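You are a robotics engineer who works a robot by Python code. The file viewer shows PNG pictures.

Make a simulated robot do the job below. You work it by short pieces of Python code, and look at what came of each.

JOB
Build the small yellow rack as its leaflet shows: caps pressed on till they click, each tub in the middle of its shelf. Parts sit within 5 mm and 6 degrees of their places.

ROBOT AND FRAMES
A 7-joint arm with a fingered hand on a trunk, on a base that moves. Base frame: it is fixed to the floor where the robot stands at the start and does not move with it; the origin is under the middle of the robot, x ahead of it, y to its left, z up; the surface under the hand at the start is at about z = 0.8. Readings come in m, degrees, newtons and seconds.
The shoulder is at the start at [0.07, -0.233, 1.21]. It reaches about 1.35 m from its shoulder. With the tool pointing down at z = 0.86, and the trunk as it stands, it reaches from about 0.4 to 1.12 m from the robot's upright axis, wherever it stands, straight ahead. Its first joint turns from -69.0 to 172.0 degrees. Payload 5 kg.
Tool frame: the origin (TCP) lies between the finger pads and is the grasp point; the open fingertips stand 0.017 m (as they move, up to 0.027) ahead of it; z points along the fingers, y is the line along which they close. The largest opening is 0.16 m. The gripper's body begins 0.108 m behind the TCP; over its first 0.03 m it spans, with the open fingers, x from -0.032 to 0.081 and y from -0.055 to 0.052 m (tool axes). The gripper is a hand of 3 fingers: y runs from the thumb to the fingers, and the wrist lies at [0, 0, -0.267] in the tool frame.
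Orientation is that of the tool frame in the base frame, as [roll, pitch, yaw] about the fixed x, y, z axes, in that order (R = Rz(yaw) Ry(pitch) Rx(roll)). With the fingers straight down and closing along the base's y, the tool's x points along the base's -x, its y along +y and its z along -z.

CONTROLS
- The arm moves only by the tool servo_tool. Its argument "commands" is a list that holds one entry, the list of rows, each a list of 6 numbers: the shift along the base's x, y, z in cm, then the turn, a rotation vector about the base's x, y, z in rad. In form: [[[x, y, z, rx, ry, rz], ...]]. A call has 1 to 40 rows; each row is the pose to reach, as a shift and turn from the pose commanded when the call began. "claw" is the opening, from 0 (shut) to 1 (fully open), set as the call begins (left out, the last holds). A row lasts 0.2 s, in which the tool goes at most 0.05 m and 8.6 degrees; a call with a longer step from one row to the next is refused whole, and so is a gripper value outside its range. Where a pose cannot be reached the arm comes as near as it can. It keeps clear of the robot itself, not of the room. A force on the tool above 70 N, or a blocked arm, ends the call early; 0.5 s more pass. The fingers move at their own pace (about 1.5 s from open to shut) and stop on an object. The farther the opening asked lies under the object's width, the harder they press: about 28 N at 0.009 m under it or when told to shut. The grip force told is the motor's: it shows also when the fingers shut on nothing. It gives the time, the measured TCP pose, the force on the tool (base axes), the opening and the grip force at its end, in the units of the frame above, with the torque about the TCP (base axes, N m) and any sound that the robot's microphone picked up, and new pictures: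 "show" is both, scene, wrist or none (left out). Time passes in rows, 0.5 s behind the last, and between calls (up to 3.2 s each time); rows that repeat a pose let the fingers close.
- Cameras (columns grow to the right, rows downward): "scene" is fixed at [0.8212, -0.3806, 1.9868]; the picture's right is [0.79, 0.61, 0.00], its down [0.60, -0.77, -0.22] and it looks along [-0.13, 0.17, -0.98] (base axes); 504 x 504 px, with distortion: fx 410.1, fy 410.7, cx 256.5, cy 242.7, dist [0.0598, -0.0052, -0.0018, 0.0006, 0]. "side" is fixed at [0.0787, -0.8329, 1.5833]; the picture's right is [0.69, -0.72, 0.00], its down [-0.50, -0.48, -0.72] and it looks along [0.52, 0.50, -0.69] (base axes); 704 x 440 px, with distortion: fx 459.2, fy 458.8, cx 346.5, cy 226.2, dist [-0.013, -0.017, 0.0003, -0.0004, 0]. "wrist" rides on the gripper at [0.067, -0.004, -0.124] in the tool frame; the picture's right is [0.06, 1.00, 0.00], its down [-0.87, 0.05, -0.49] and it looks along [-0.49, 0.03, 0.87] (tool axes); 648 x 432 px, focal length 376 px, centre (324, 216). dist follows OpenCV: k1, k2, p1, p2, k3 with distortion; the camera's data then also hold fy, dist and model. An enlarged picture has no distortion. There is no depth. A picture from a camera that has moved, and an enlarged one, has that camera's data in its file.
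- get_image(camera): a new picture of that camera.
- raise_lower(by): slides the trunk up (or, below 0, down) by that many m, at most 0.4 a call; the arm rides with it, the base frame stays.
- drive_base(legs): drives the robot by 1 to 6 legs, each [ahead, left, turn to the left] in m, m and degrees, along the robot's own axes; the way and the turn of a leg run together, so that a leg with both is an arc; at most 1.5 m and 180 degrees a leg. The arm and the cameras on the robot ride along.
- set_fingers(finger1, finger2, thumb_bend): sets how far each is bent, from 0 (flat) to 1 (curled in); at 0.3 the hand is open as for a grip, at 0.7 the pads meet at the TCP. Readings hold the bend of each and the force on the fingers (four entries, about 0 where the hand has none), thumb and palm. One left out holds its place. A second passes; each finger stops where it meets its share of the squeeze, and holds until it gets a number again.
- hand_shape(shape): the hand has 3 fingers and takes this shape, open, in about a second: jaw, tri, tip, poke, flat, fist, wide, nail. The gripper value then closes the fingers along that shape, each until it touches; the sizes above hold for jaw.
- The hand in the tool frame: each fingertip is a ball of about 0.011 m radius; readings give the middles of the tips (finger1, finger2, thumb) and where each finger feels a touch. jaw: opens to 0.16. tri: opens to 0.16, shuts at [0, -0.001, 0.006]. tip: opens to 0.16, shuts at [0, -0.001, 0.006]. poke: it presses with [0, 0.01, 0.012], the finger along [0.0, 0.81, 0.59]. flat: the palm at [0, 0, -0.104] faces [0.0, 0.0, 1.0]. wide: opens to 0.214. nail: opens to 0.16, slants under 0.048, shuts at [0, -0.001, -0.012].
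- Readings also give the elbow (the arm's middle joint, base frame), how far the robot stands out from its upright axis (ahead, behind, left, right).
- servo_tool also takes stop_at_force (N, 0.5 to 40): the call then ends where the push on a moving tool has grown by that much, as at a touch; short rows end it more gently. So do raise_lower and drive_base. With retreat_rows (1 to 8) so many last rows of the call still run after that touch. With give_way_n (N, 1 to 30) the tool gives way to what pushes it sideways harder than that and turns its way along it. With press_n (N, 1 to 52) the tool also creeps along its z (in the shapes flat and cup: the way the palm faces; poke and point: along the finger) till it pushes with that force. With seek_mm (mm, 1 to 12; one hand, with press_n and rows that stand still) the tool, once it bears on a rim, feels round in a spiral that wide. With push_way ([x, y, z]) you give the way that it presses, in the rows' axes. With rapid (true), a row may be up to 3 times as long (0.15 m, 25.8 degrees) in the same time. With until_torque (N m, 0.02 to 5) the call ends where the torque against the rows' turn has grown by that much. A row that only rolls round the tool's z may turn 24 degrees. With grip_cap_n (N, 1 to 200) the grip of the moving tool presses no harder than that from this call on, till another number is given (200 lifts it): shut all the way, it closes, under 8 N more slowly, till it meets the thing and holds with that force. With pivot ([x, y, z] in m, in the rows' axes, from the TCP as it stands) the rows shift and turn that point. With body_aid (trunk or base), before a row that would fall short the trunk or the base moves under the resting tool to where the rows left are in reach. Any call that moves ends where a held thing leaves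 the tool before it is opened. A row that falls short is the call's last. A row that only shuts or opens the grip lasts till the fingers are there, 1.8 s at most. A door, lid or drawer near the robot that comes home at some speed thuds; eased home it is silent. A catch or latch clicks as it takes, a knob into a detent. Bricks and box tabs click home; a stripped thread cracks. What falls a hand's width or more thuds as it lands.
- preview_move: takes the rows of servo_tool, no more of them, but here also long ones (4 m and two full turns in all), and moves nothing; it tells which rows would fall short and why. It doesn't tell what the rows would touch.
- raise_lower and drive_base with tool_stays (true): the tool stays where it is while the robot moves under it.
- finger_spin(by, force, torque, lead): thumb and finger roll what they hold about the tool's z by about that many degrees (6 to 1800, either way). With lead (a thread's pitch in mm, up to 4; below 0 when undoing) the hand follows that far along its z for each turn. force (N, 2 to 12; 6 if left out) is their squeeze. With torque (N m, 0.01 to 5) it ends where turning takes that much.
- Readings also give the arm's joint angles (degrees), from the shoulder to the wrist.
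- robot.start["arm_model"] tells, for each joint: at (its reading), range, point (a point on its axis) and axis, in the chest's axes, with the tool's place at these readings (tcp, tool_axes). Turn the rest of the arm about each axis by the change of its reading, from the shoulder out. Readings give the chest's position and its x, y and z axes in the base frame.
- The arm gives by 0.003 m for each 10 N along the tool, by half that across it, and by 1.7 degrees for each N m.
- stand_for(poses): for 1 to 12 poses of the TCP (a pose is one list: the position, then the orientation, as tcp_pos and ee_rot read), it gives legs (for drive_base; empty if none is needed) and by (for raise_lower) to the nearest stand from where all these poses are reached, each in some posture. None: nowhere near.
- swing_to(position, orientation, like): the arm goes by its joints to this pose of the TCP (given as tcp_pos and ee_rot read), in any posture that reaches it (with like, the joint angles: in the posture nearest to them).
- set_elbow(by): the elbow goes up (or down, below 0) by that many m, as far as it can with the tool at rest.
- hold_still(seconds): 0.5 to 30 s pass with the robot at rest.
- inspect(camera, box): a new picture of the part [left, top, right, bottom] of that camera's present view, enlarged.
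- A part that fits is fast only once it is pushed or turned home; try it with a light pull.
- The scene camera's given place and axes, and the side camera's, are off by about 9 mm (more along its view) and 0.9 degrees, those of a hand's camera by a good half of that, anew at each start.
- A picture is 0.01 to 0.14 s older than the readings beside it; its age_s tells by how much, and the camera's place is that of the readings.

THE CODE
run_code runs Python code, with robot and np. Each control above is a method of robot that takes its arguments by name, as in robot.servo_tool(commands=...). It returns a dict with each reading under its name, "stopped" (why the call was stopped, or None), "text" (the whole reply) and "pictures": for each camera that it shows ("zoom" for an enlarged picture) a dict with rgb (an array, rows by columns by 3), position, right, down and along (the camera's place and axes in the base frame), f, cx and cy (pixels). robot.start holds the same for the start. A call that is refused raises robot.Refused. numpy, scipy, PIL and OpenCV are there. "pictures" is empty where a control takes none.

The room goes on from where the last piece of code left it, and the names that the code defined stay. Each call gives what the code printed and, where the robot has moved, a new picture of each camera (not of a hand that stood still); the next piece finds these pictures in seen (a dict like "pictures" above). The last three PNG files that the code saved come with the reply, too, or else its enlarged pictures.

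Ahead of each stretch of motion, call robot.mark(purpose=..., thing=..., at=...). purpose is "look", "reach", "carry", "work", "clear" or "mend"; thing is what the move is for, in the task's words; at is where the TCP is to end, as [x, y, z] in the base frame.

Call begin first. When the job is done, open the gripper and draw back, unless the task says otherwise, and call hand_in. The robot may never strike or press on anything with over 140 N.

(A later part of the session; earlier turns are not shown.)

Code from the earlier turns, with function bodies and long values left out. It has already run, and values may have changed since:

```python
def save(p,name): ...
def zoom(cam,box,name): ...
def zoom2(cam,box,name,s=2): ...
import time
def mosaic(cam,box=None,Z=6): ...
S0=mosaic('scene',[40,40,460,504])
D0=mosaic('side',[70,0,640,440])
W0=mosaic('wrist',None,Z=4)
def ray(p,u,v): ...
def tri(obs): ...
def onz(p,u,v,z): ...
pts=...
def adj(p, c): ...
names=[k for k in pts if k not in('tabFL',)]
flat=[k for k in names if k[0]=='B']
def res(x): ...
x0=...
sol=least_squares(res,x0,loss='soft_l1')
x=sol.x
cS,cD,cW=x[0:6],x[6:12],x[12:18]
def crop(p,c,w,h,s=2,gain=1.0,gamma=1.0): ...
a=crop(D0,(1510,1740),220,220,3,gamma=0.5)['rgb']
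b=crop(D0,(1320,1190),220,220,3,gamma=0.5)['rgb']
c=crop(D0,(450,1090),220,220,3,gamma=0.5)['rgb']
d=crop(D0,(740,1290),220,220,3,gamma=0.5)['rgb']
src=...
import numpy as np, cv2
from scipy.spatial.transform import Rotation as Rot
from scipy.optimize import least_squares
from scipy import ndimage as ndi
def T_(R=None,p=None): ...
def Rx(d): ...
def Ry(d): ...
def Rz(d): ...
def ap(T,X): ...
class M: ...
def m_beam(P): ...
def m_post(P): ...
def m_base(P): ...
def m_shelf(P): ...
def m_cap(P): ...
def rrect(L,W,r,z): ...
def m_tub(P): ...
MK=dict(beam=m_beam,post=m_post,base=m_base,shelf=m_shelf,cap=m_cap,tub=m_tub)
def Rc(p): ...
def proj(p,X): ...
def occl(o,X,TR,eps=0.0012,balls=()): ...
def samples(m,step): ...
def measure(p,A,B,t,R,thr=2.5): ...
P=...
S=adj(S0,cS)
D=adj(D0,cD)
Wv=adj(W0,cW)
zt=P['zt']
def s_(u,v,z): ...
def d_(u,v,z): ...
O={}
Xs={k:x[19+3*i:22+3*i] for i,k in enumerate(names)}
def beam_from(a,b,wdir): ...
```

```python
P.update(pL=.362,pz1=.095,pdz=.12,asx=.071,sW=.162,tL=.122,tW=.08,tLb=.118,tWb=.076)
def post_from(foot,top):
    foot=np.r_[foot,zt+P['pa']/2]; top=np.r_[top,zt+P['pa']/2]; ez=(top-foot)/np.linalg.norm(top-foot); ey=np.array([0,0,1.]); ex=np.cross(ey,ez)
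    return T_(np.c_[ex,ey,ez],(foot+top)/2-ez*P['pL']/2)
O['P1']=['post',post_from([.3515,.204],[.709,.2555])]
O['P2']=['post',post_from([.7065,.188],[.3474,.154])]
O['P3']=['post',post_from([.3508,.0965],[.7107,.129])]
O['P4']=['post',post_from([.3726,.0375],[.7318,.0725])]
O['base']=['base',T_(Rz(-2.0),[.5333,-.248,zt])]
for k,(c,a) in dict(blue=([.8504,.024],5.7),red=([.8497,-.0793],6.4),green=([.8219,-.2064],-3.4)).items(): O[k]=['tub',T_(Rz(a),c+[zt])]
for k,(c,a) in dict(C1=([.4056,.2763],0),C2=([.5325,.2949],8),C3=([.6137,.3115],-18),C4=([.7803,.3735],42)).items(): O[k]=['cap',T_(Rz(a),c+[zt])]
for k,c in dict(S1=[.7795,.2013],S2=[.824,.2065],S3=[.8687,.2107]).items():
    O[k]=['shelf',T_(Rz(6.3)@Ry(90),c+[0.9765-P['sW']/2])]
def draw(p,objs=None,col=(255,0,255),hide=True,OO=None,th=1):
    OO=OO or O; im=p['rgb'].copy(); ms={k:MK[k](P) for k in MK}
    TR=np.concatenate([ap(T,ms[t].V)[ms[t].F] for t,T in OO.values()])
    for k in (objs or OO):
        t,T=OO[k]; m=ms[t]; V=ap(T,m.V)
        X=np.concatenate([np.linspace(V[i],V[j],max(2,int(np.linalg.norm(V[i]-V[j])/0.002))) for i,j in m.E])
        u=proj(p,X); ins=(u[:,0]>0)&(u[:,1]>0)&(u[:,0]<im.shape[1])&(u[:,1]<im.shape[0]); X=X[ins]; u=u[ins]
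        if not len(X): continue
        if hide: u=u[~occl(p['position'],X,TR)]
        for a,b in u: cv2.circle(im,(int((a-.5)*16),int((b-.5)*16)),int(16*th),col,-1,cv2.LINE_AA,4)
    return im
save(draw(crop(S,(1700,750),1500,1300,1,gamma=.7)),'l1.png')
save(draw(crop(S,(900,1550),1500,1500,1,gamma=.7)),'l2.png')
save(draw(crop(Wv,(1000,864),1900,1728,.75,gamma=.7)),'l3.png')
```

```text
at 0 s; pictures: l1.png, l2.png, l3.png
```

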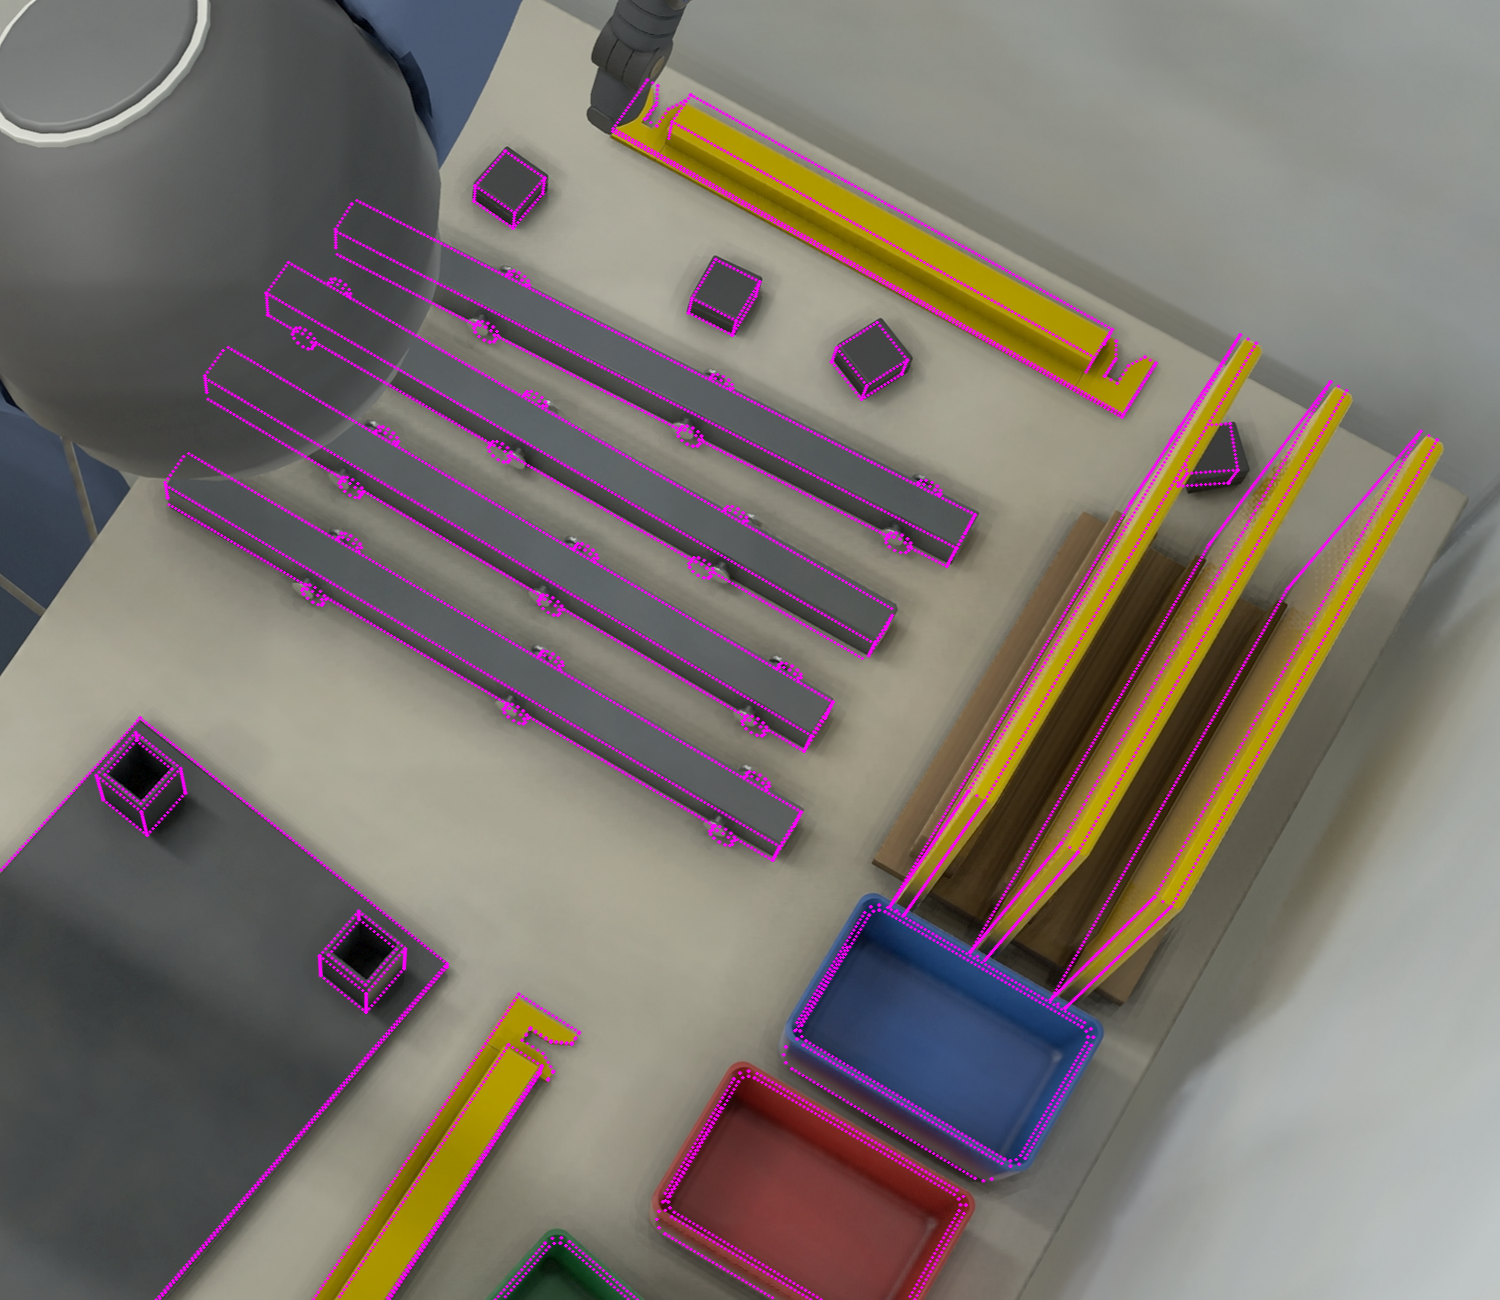

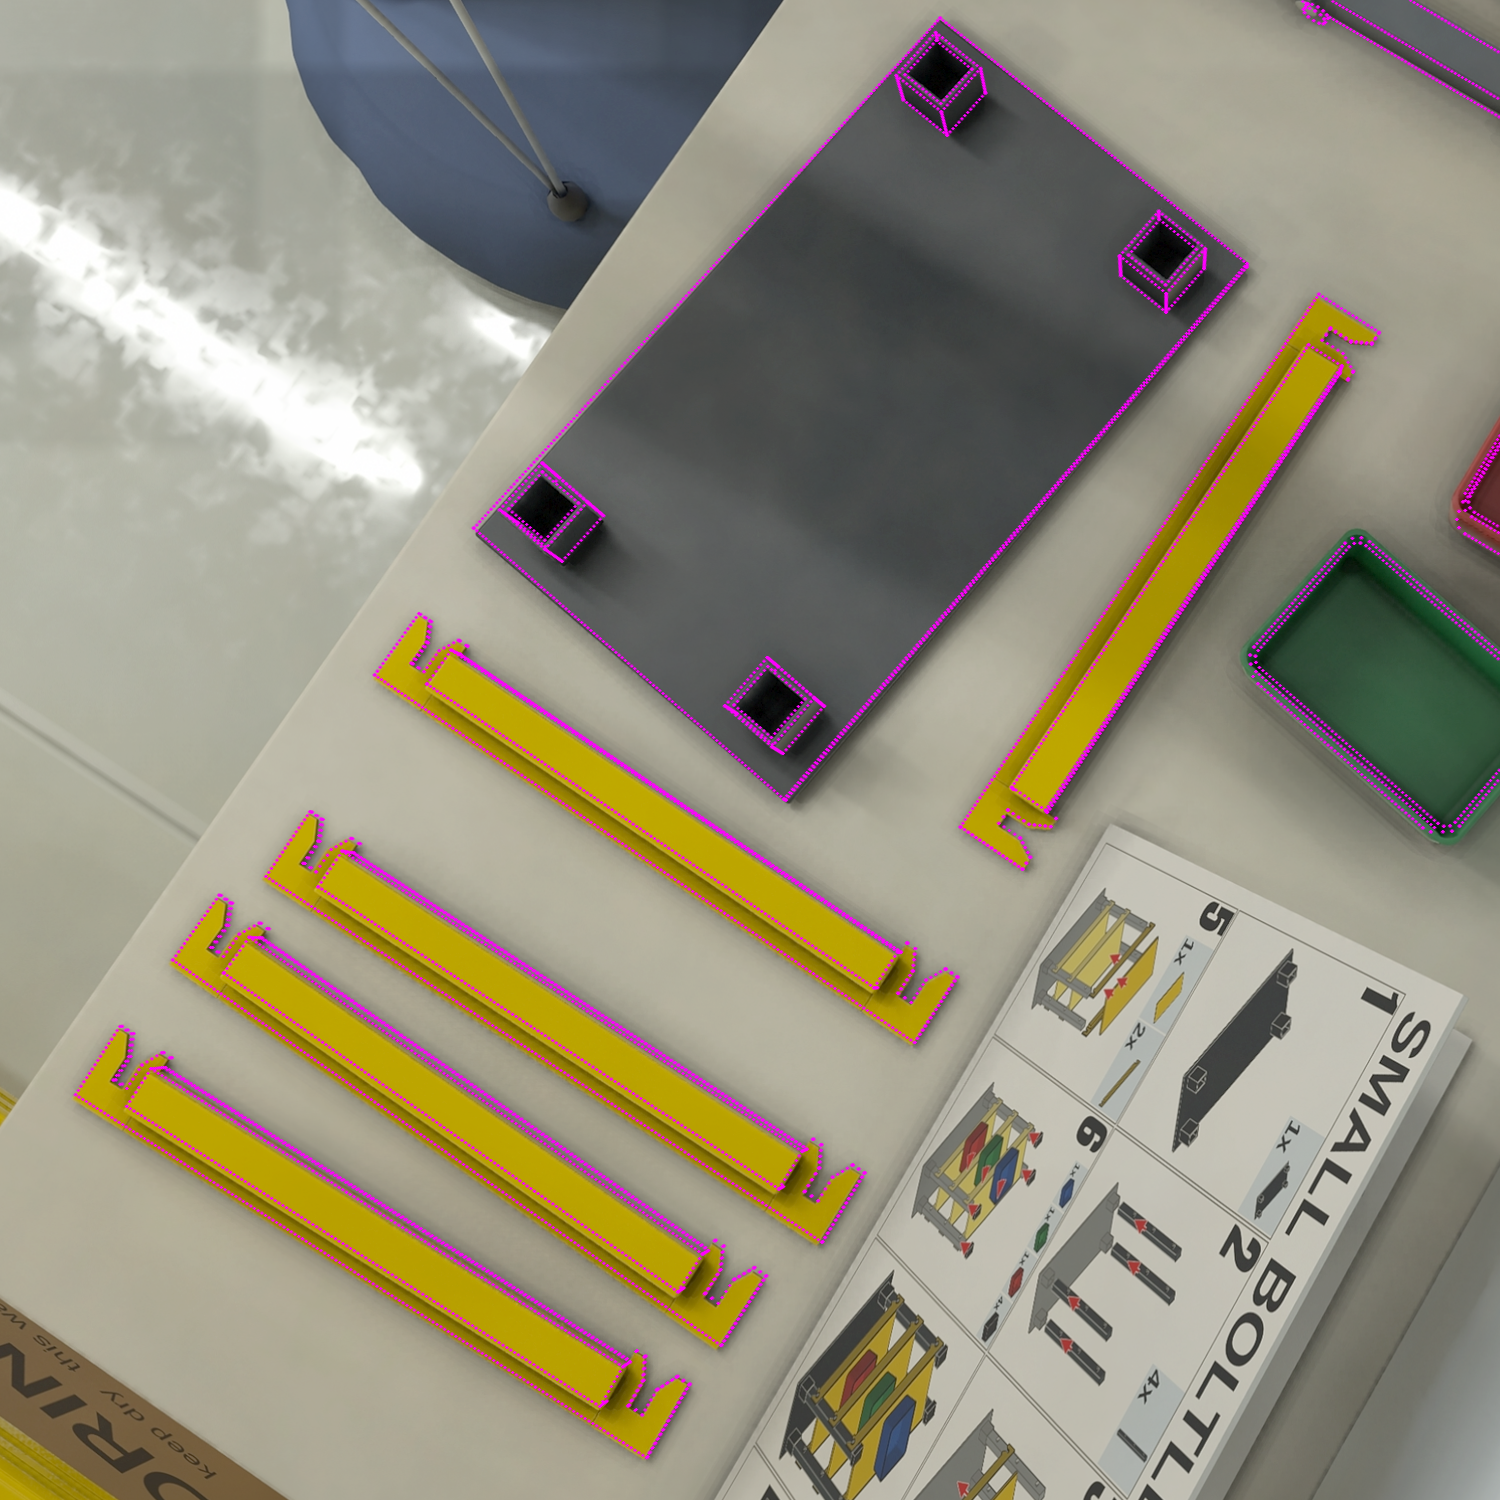

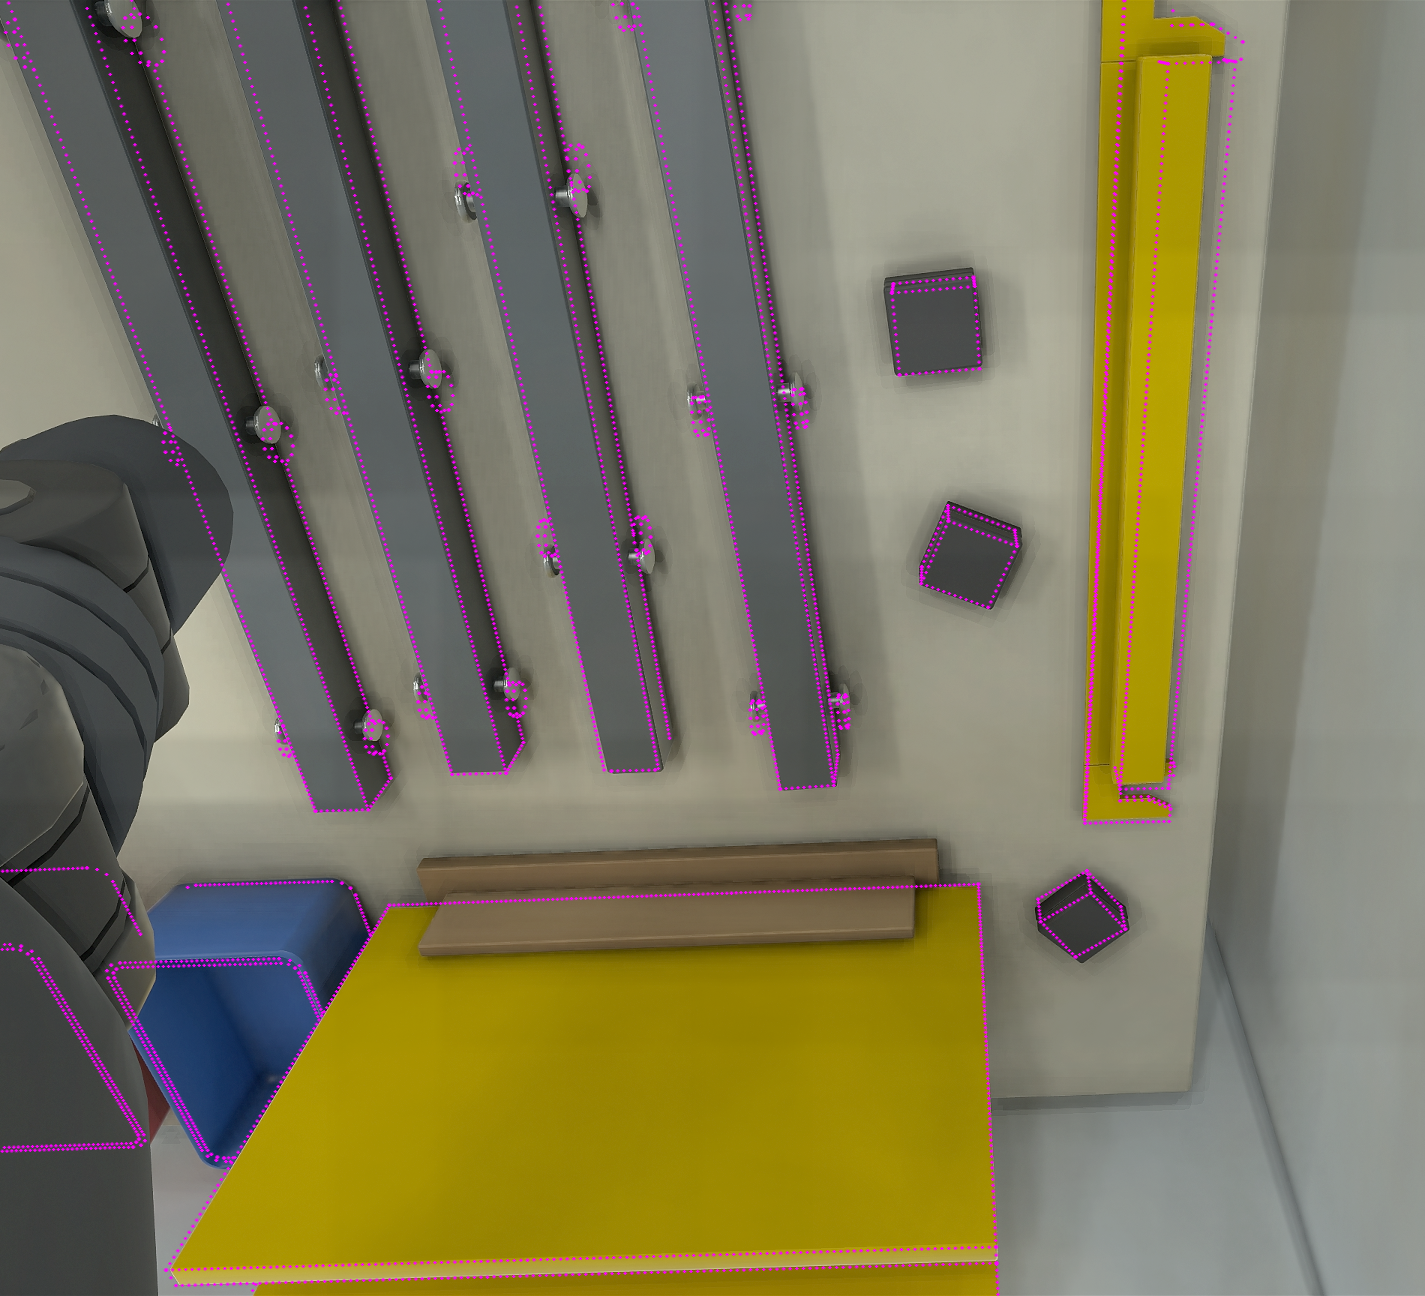

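```python
src2='''
def adj(p,c):
    R=Rc(p); R2=R@Rot.from_rotvec(c[3:6]).as_matrix()
    q=dict(p); q['position']=np.array(p['position'])+R@c[:3]; q['right'],q['down'],q['along']=R2.T; return q
def cal(p): return adj(p,CAM[p['cam']])
CEN=dict(post=[0,0,.18],beam=[0,.008,-.018],base=[0,0,0],shelf=[0,0,0],cap=[0,0,0],tub=[0,0,0])
def wpose(view,name,POSE_=None):
    t,T=(POSE_ or POSE)[name]
    return view['tool']@T if name.startswith('h') else T
def collect(view,R,step=0.004,only=None,thr=2.5):
    if 'lin' not in view['pic']: view['pic']['lin']=view['pic']['rgb'].astype(np.float32)
    p=cal(view['pic']); ms={k:MK[k](P) for k in MK}
    TR=np.concatenate([ap(wpose(view,n),ms[POSE[n][0]].V)[ms[POSE[n][0]].F] for n in view['objs']]+list(view.get('extra',[])))
    out=[]
    for n in view['objs']:
        if only is not None and n not in only: continue
        if n in view.get('nofit',()): continue
        m=ms[POSE[n][0]]; V=ap(wpose(view,n),m.V); I,J,t=samples(m,step)
        X=V[I]+(V[J]-V[I])*t[:,None]; u=proj(p,X); H,W=p['rgb'].shape[:2]
        k=(u[:,0]>0)&(u[:,1]>0)&(u[:,0]<W)&(u[:,1]<H)&((X-p['position'])@p['along']>0.03)
        for poly in view.get('mask',[]):
            poly=np.array(poly,np.float32); k[k]=[cv2.pointPolygonTest(poly,(float(a),float(b)),False)<0 for a,b in u[k]]
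        if not k.any(): continue
        k[k]=~occl(p['position'],X[k],TR,balls=view.get('balls',()))
        if not k.any(): continue
        I,J,t=I[k],J[k],t[k]; u=u[k]
        ok,q,nr,w=measure(p,V[I],V[J],t,R,thr)
        # a found edge belongs to the model edge nearest to it
        dd=np.einsum('ik,ijk->ij',nr,u[None,:,:]-q[:,None,:]); tt=np.einsum('ik,ijk->ij',np.c_[nr[:,1],-nr[:,0]],u[None,:,:]-q[:,None,:])
        L=step*2.5*p['f']/np.linalg.norm(X[k]-p['position'],axis=1)
        par=(np.abs(nr@nr.T)>0.97)&(np.abs(tt)<L[:,None]*0.7)&((I[:,None]!=I[None])|(J[:,None]!=J[None]))
        own=np.abs(np.diag(dd)); other=np.where(par,np.abs(dd),1e9).min(1)
        ok&=(own<other)
        w=w*np.where(other<3,0.4,1)
        if ok.any(): out.append(dict(view=view,n=n,I=I[ok],J=J[ok],t=t[ok],q=q[ok],nr=nr[ok],w=w[ok]*view.get('w',1)))
    return out
def fit(views,poses={},shape=(),cams=(),Rs=(8,5,3),only=None,step=0.004,sig=0.7,verbose=True,extra=None,prior=None,thr=2.5):
    # poses: name -> 'plane' | 'full'
    for R in Rs:
        obs=[o for v in views for o in collect(v,R,step,only,thr)]
        var=[('P',k,0) for k in shape]+[('C',c,i) for c in cams for i in range(6)]+[('O',n,i) for n,d in poses.items() for i in ((0,1,5) if d=='plane' else range(6) if d=='full' else d)]
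        def state(x):
            P2=dict(P); C2={k:v.copy() for k,v in CAM.items()}; dl={}
            for (a,k,i),v in zip(var,x):
                if a=='P': P2[k]+=v
                elif a=='C': C2[k][i]+=v
                else: dl.setdefault(k,np.zeros(6))[i]=v
            O2={}
            for n,(t,T) in POSE.items():
                if n in dl:
                    c=ap(T,CEN[t]); Rr=Rot.from_rotvec(dl[n][3:]).as_matrix(); T=T_(Rr,c-Rr@c+dl[n][:3])@T
                if P2['zt']!=P['zt'] and not n.startswith('h'): T=T.copy(); T[2,3]+=P2['zt']-P['zt']
                O2[n]=[t,T]
            return P2,C2,O2
        mc={}
        def rs(x,sel=None,base=None):
            P2,C2,O2=state(x); key=tuple(P2.values()); r=[]; cc={}
            for k,o in enumerate(obs):
                if sel is not None and not sel(o): r.append(base[k]); continue
                t=O2[o['n']][0]
                if (t,key) not in mc: mc[(t,key)]=MK[t](P2).V
                V=mc[(t,key)]; X=ap(wpose(o['view'],o['n'],O2),V[o['I']]+(V[o['J']]-V[o['I']])*o['t'][:,None])
                v=o['view']
                if id(v) not in cc: cc[id(v)]=adj(v['pic'],C2[v['pic']['cam']])
                r.append(((proj(cc[id(v)],X)-o['q'])*o['nr']).sum(1))
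            pr=[C2[c]/CSIG[c] for c in cams]+[np.array([v/(0.01 if (a=='P' or (a=='O' and i<3)) else 0.1) for (a,k,i),v in zip(var,x)])]
            if extra: pr.append(np.asarray(extra(P2,C2,O2),float))
            return r,np.concatenate(pr)
        x=np.zeros(len(var)); w0=np.concatenate([o['w'] for o in obs])
        for it in range(2):
            r,pr=rs(x); r0=np.concatenate(r); Jm=np.zeros((len(r0),len(x))); Jp=np.zeros((len(pr),len(x)))
            for j,(a,k,i) in enumerate(var):
                y=x.copy(); y[j]+=1e-5
                sel=(lambda o:o['n']==k) if a=='O' else (lambda o:o['view']['pic']['cam']==k) if a=='C' else None
                r1,p1=rs(y,sel,r); Jm[:,j]=(np.concatenate(r1)-r0)/1e-5; Jp[:,j]=(p1-pr)/1e-5
            dx=np.zeros(len(x))
            for s in (R/2,R/3,R/4,max(sig,R/6),max(sig,R/6),max(sig,R/6)):
                e=r0+Jm@dx; w=w0/(1+(e/s)**2)/(sig*2.5)**2
                H=Jm.T@(Jm*w[:,None])+Jp.T@Jp; dx=-np.linalg.solve(H,Jm.T@(w*r0)+Jp.T@pr)
            x=x+dx
        r,pr=rs(x); P2,C2,O2=state(x); P.update(P2); CAM.update(C2); POSE.update(O2)
        e=np.concatenate(r)
        if verbose: print('R',R,'n',len(e),'med',np.round(np.median(np.abs(e)),2),'in1px',np.round((np.abs(e)<1).mean(),2))
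    sd=np.sqrt(np.diag(np.linalg.inv(H)))
    return dict(obs=obs,r=r,sd=dict(zip(var,sd)))
def show(view,X=None,w=None,h=None,s=1,gamma=.7,objs=None,th=0.8,col=(255,0,255),gain=1):
    p=cal(view['pic'])
    if X is not None: p=crop(p,proj(p,X)[0],w,h or w,s,gamma=gamma,gain=gain)
    else:
        H,W=p['rgb'].shape[:2]; p=crop(p,(W/2,H/2),W,H,s,gamma=gamma,gain=gain)
    if objs==[]: return p['rgb']
    return draw(p,objs,OO={n:[POSE[n][0],wpose(view,n)] for n in view['objs']},th=th,col=col)
def pstr(T): return str(np.round(T[:3,3],4))+' '+str(np.round(Rot.from_matrix(T[:3,:3]).as_euler('xyz',degrees=True),2))
'''
open('vis2.py','w').write(src2); exec(src2)
import warnings; warnings.filterwarnings('ignore')
CAM=dict(scene=cS.copy(),side=cD.copy(),wrist=cW.copy())
CSIG=dict(scene=np.r_[.005,.005,.01,[.01]*3],side=np.r_[.005,.005,.012,[.01]*3],wrist=np.r_[.003,.003,.004,[.005]*3])
POSE=O
P.update(pz1=.090,ca=.028,tL=.13,tW=.088,tH=.05,bH=.034,bw0=.010,bw1=.028)
Xs['B6n']=np.array([.4255,.3375,zt]); POSE['B6']=['beam',beam_from(Xs['B6n'],Xs['B6f'],np.array([0,-1,0]))]
allo=list(POSE)
vS0=dict(pic=S0,objs=allo,mask=[[(800,0),(1560,0),(1400,270),(1400,400),(1300,550),(1130,600),(880,500)],[(1530,0),(1700,0),(1620,240),(1530,240)]])
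vD0=dict(pic=D0,objs=allo)
vW0=dict(pic=W0,objs=allo,mask=[[(0,600),(180,540),(340,600),(380,720),(310,900),(270,1300),(270,1728),(0,1728)]],w=.5)
t0=time.time()
ps={n:('full' if n[0]=='S' else 'plane') for n in POSE}
f=fit([vS0,vD0,vW0],ps,shape=[],cams=[],Rs=(14,10))
f=fit([vS0,vD0,vW0],ps,shape=list(P),cams=['scene','side','wrist'],Rs=(8,5,4,3))
print(time.time()-t0); print({k:round(v*1000,2) for k,v in P.items()}); print(CAM)
for n in POSE: print(n,pstr(POSE[n][1]))
save(show(vW0,s=.55),'l1.png'); save(show(vD0,[.6,-.5,.81],1500,1200),'l2.png'); save(show(vD0,[.7,.1,.81],1700,1100,.9),'l3.png')
```

```text
R 14 n 5360 med 1.87 in1px 0.31
R 10 n 5425 med 1.42 in1px 0.38
R 8 n 5465 med 0.45 in1px 0.75
R 5 n 5870 med 0.32 in1px 0.84
R 4 n 6185 med 0.29 in1px 0.86
R 3 n 6247 med 0.27 in1px 0.89
10.813470363616943
{'bL': np.float64(307.91), 'bl': np.float64(253.68), 'bt': np.float64(2.57), 'bH': np.float64(35.79), 'bS': np.float64(140.05), 'bsw': np.float64(7.0), 'bmw': np.float64(16.64), 'bws': np.float64(14.75), 'bwc': np.float64(26.44), 'bw0': np.float64(10.06), 'bw1': np.float64(29.63), 'bD': np.float64(14.81), 'pa': np.float64(21.28), 'pc': np.float64(2.9), 'pc2': np.float64(1.66), 'pL': np.float64(359.67), 'pz1': np.float64(86.94), 'pdz': np.float64(120.02), 'prh': np.float64(6.15), 'ph0': np.float64(5.47), 'ph1': np.float64(7.02), 'aW': np.float64(198.61), 'aL': np.float64(339.7), 'at': np.float64(7.6), 'asx': np.float64(70.13), 'asy': np.float64(140.41), 'aso': np.float64(27.89), 'asi': np.float64(23.48), 'ah': np.float64(44.58), 'sW': np.float64(158.8), 'sL': np.float64(253.3), 'st': np.float64(9.33), 'ca': np.float64(28.3), 'ch': np.float64(14.04), 'tL': np.float64(129.95), 'tW': np.float64(87.91), 'tLb': np.float64(119.05), 'tWb': np.float64(79.98), 'tH': np.float64(48.9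), 'tr': np.float64(7.68), 'tw': np.float64(2.95), 'zt': np.float64(806.26)}
{'scene': array([-0.0068, -0.0026,  0.0092,  0.0095, -0.0027, -0.0094]), 'side': array([ 0.0002, -0.0042, -0.0159, -0.0041, -0.0057, -0.0048]), 'wrist': array([ 0.0005,  0.001 ,  0.0035, -0.0013,  0.0004,  0.0002])}
B1 [ 0.5928 -0.4832  0.8063] [90.   0.   5.1]
B2 [ 0.6148 -0.5807  0.8063] [90.    0.    6.51]
B3 [ 0.6076 -0.6388  0.8063] [90.    0.    5.25]
B4 [ 0.6131 -0.7014  0.8063] [90.    0.    8.34]
B5 [ 0.6883 -0.2261  0.8063] [ 90.     0.   -85.32]
B6 [0.5804 0.3533 0.8063] [90.    0.    6.13]
P1 [0.3548 0.2036 0.8168] [90.    0.   98.67]
P2 [0.708  0.1913 0.8168] [ 90.     0.   -83.62]
P3 [0.3524 0.0955 0.8168] [90.    0.   95.62]
P4 [0.3752 0.036  0.8168] [90.    0.   96.23]
base [ 0.536  -0.2483  0.8063] [ 0.    0.   -1.56]
blue [0.8491 0.0275 0.8063] [0.   0.   6.34]
red [ 0.8489 -0.0772  0.8063] [0.   0.   6.37]
green [ 0.8226 -0.2045  0.8063] [ 0.    0.   -4.14]
C1 [0.406  0.2767 0.8063] [ 0.    0.   -0.82]
C2 [0.5323 0.2953 0.8063] [ 0.    0.   10.21]
C3 [0.6141 0.3132 0.8063] [  0.   0. -18.]
C4 [0.7833 0.375  0.8063] [ 0.    0.   49.37]
S1 [0.7809 0.2027 0.894 ] [-179.73   89.71 -173.32]
S2 [0.8258 0.2086 0.8942] [80.69 89.92 87.07]
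S3 [0.8712 0.2142 0.8941] [-4.1  89.49  2.23]
at 0 s; pictures: l1.png, l2.png, l3.png
```

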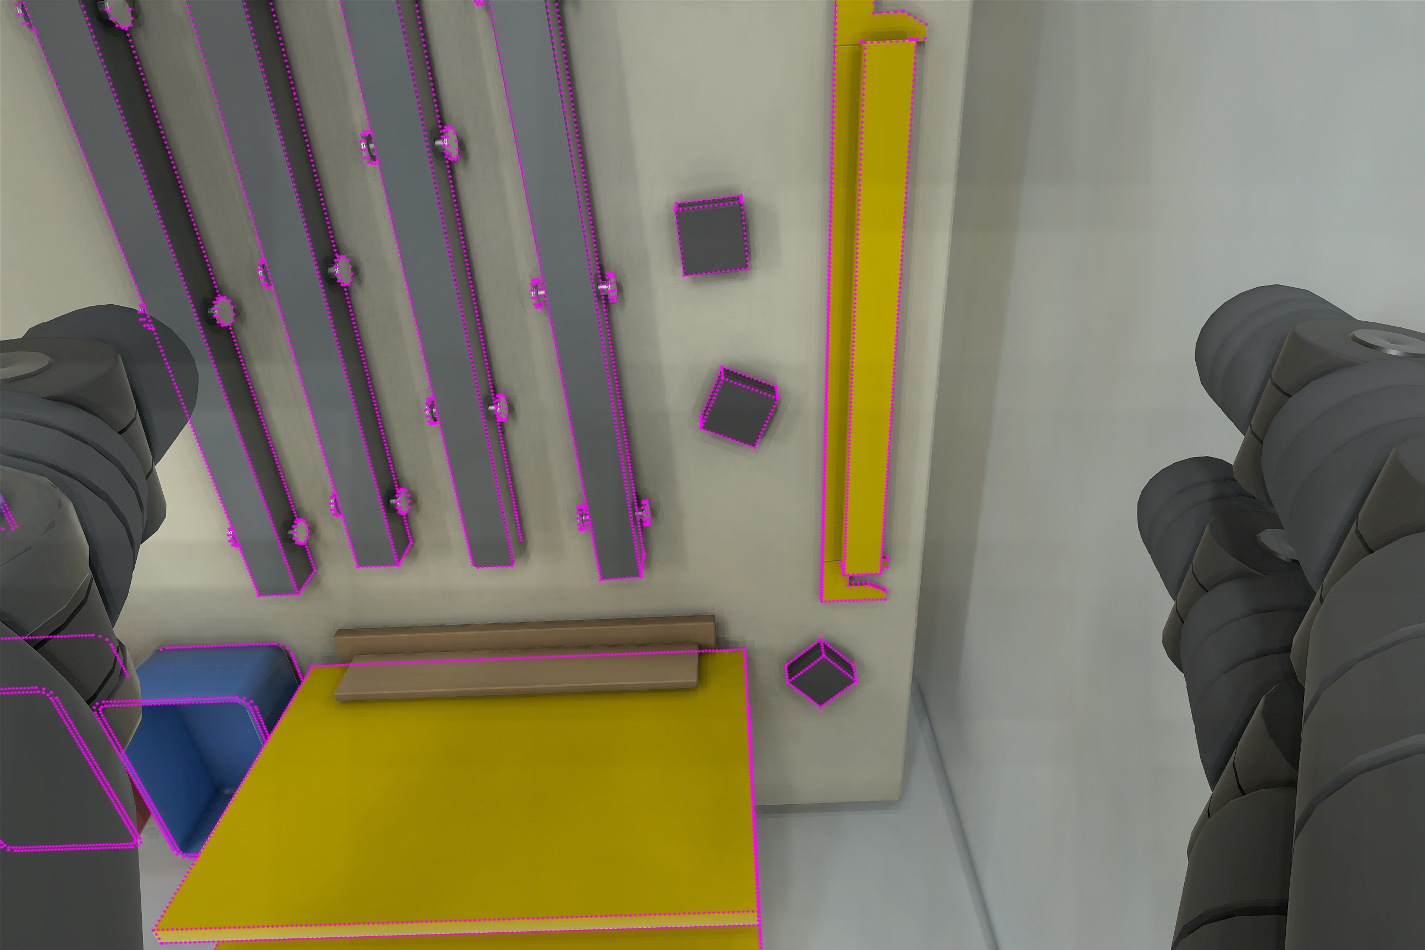

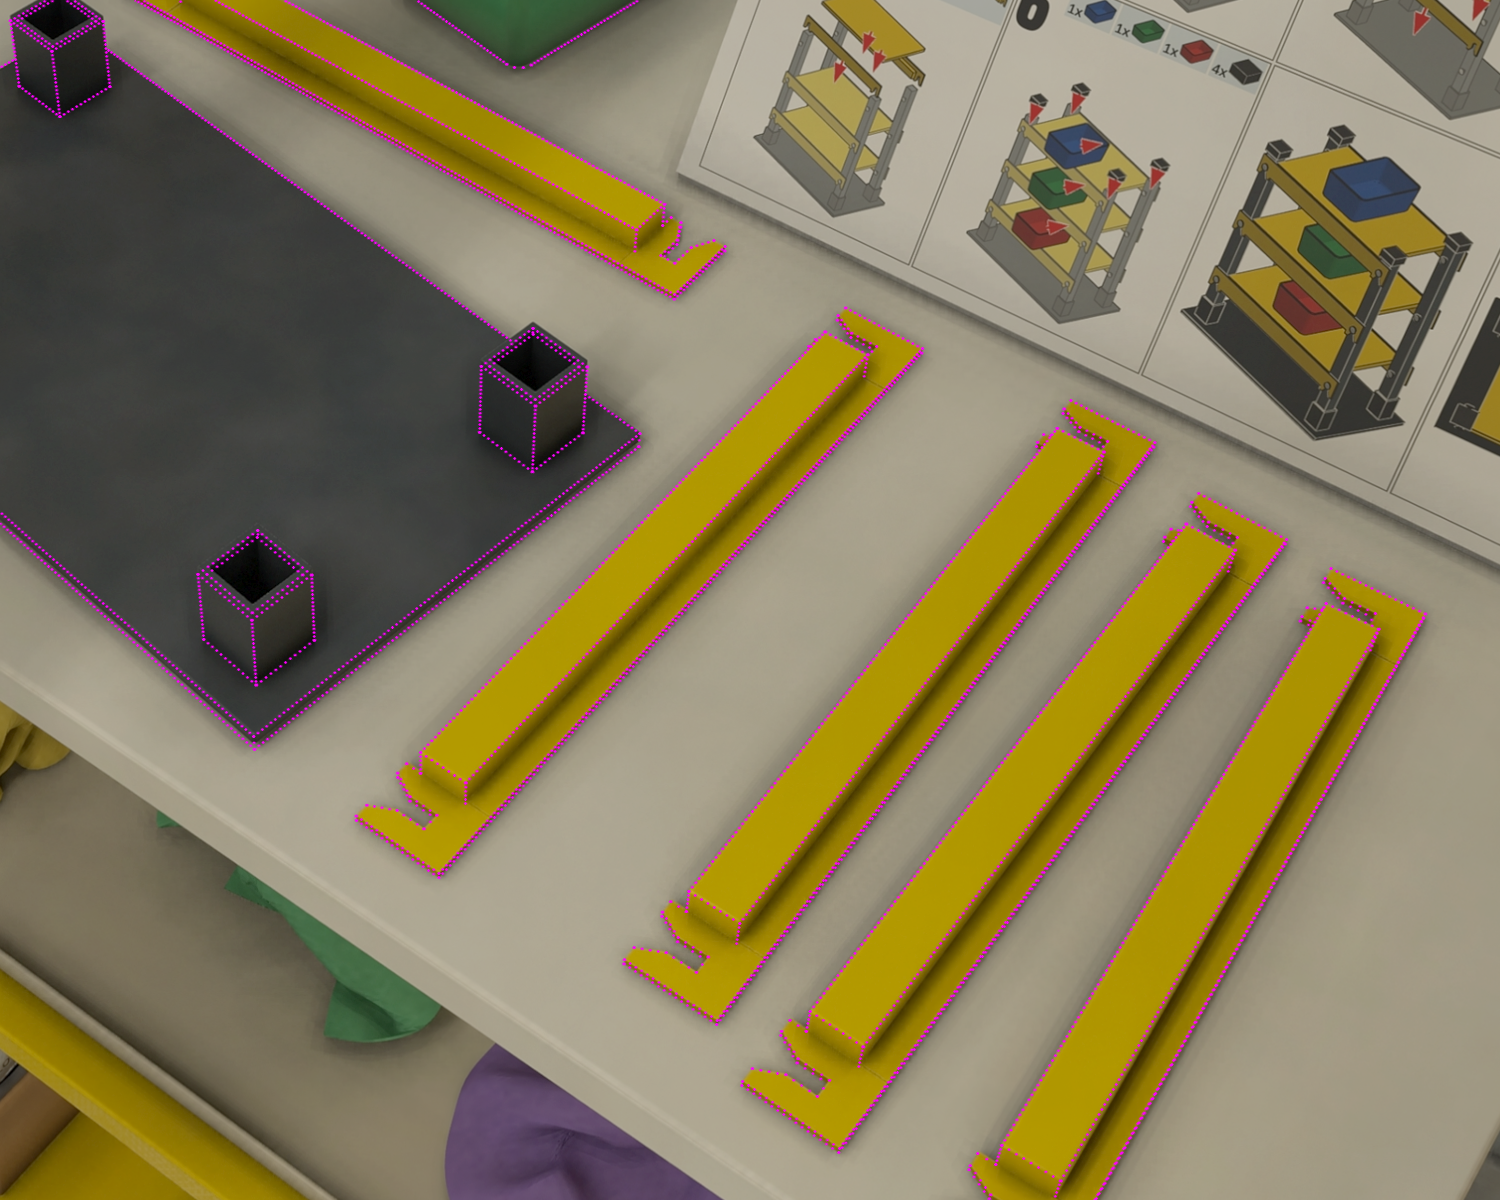

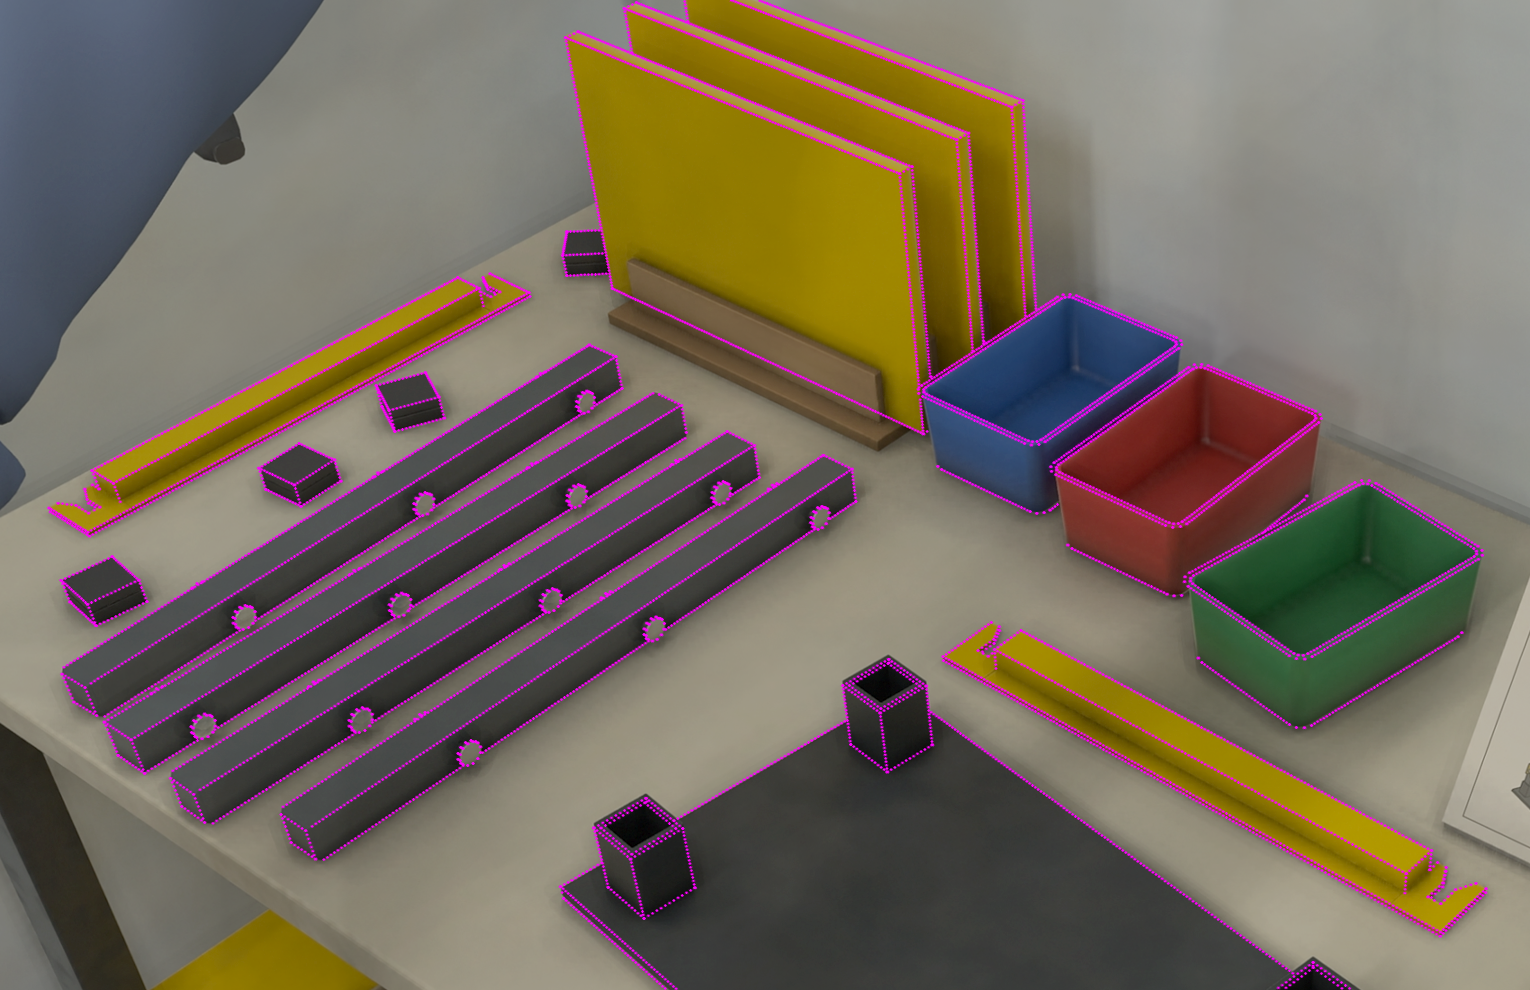

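```python
P.update(ah=.048,aso=.029,asi=.023,at=.008,tH=.05,tL=.13,tW=.088,tw=.0025)
f=fit([vS0,vD0,vW0],ps,shape=list(P),cams=['scene','side','wrist'],Rs=(4,3,3,2.5))
print({k:float(round(v*1000,2)) for k,v in P.items()}); print(CAM)
for n in ['base','P1','P4']: print(n,pstr(POSE[n][1]))
Tb=POSE['base'][1]
ims=[]
for gx,gy in [(1,1),(1,-1)]:
    X=ap(Tb,[gx*.07,gy*.14,.03]); ims.append(np.hstack([show(vD0,X,170,170,4,gamma=.5),show(vS0,X,170,170,4,gamma=.5)]))
save(np.vstack(ims),'l1.png')
S=cal(S0); D=cal(D0); Wv=cal(W0); zt=P['zt']
print('table',s_(740,45,zt),s_(1208,299,zt),s_(38,1018,zt),d_(1267,588,zt),onz(Wv,818*2,727*2,zt),onz(Wv,883*2,0,zt))
# room corner line seen in side and wrist
for (u,v) in [(392,30),(412,160)]: print('corner ray',ray(D,u/.4,v/.4))
for (u,v) in [(835,630),(905,860)]: print('corner ray',ray(Wv,u*2,v*2))
def plane_of(p,a,b): o,d1=ray(p,*a); _,d2=ray(p,*b); n=np.cross(d1,d2); n/=np.linalg.norm(n); return n,n@o
n1,c1=plane_of(D,(392/.4,30/.4),(412/.4,160/.4)); n2,c2=plane_of(Wv,(835*2,630*2),(905*2,860*2))
for z in (.8,1.0,1.2): print(np.linalg.solve(np.array([n1,n2,[0,0,1]]),[c1,c2,z]))
print('leaf',tri([(S,805*2,895*2),(D,875/.4,245/.4)]),tri([(S,632*2,812*2),(D,773/.4,525/.4)]),tri([(S,383*2,1232*2),(D,1172/.4,715/.4)]))
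save(seen['scene'] if 'seen' in globals() and 'scene' in seen else robot.start['pictures']['scene'],'l2.png')
```

```text
R 4 n 6256 med 0.26 in1px 0.89
R 3 n 6332 med 0.25 in1px 0.9
R 3 n 6350 med 0.25 in1px 0.9
R 2.5 n 6349 med 0.25 in1px 0.91
{'bL': 307.88, 'bl': 253.64, 'bt': 2.56, 'bH': 35.78, 'bS': 140.04, 'bsw': 6.99, 'bmw': 16.61, 'bws': 14.74, 'bwc': 26.42, 'bw0': 10.06, 'bw1': 29.62, 'bD': 14.8, 'pa': 21.26, 'pc': 2.71, 'pc2': 1.64, 'pL': 359.66, 'pz1': 86.92, 'pdz': 120.04, 'prh': 6.19, 'ph0': 5.49, 'ph1': 7.02, 'aW': 198.42, 'aL': 339.67, 'at': 7.61, 'asx': 70.03, 'asy': 140.09, 'aso': 28.03, 'asi': 22.88, 'ah': 47.5, 'sW': 158.88, 'sL': 253.3, 'st': 9.3, 'ca': 28.28, 'ch': 14.05, 'tL': 129.99, 'tW': 87.9, 'tLb': 118.99, 'tWb': 80.78, 'tH': 48.81, 'tr': 7.27, 'tw': 2.95, 'zt': 806.37}
{'scene': array([-0.0071, -0.0032,  0.009 ,  0.0086, -0.0019, -0.0095]), 'side': array([ 0.0007, -0.0042, -0.0153, -0.0036, -0.0057, -0.0048]), 'wrist': array([ 0.0003,  0.0014,  0.0038, -0.0022,  0.0006,  0.0001])}
base [ 0.5371 -0.2483  0.8064] [ 0.    0.   -1.51]
P1 [0.3557 0.2035 0.8169] [90.    0.   98.69]
P4 [0.376  0.0359 0.8169] [90.    0.   96.25]
table [0.3402 0.3823 0.8064] [0.8997 0.4415 0.8064] [ 0.4503 -0.8083  0.8064] [ 1.0335 -0.7463  0.8064] [0.8991 0.4436 0.8064] [0.4371 0.3913 0.8064]
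corner ray (array([ 0.0733, -0.839 ,  1.5969]), array([ 0.5098,  0.8009, -0.3141]))
corner ray (array([ 0.0733, -0.839 ,  1.5969]), array([ 0.4893,  0.7715, -0.4067]))
corner ray (array([0.4455, 0.2898, 1.1817]), array([ 0.6628,  0.2755, -0.6963]))
corner ray (array([0.4455, 0.2898, 1.1817]), array([ 0.8037,  0.3351, -0.4916]))
[0.9101 0.4833 0.8   ]
[0.9154 0.4861 1.    ]
[0.9208 0.4889 1.2   ]
leaf (array([ 0.9035, -0.3151,  1.0713]), [1.2, 1.2]) (array([ 0.7574, -0.3338,  0.811 ]), [0.1, 0.1]) (array([ 0.8113, -0.7494,  0.8126]), [1.1, 1.1])
at 0 s; pictures: l1.png, l2.png
```

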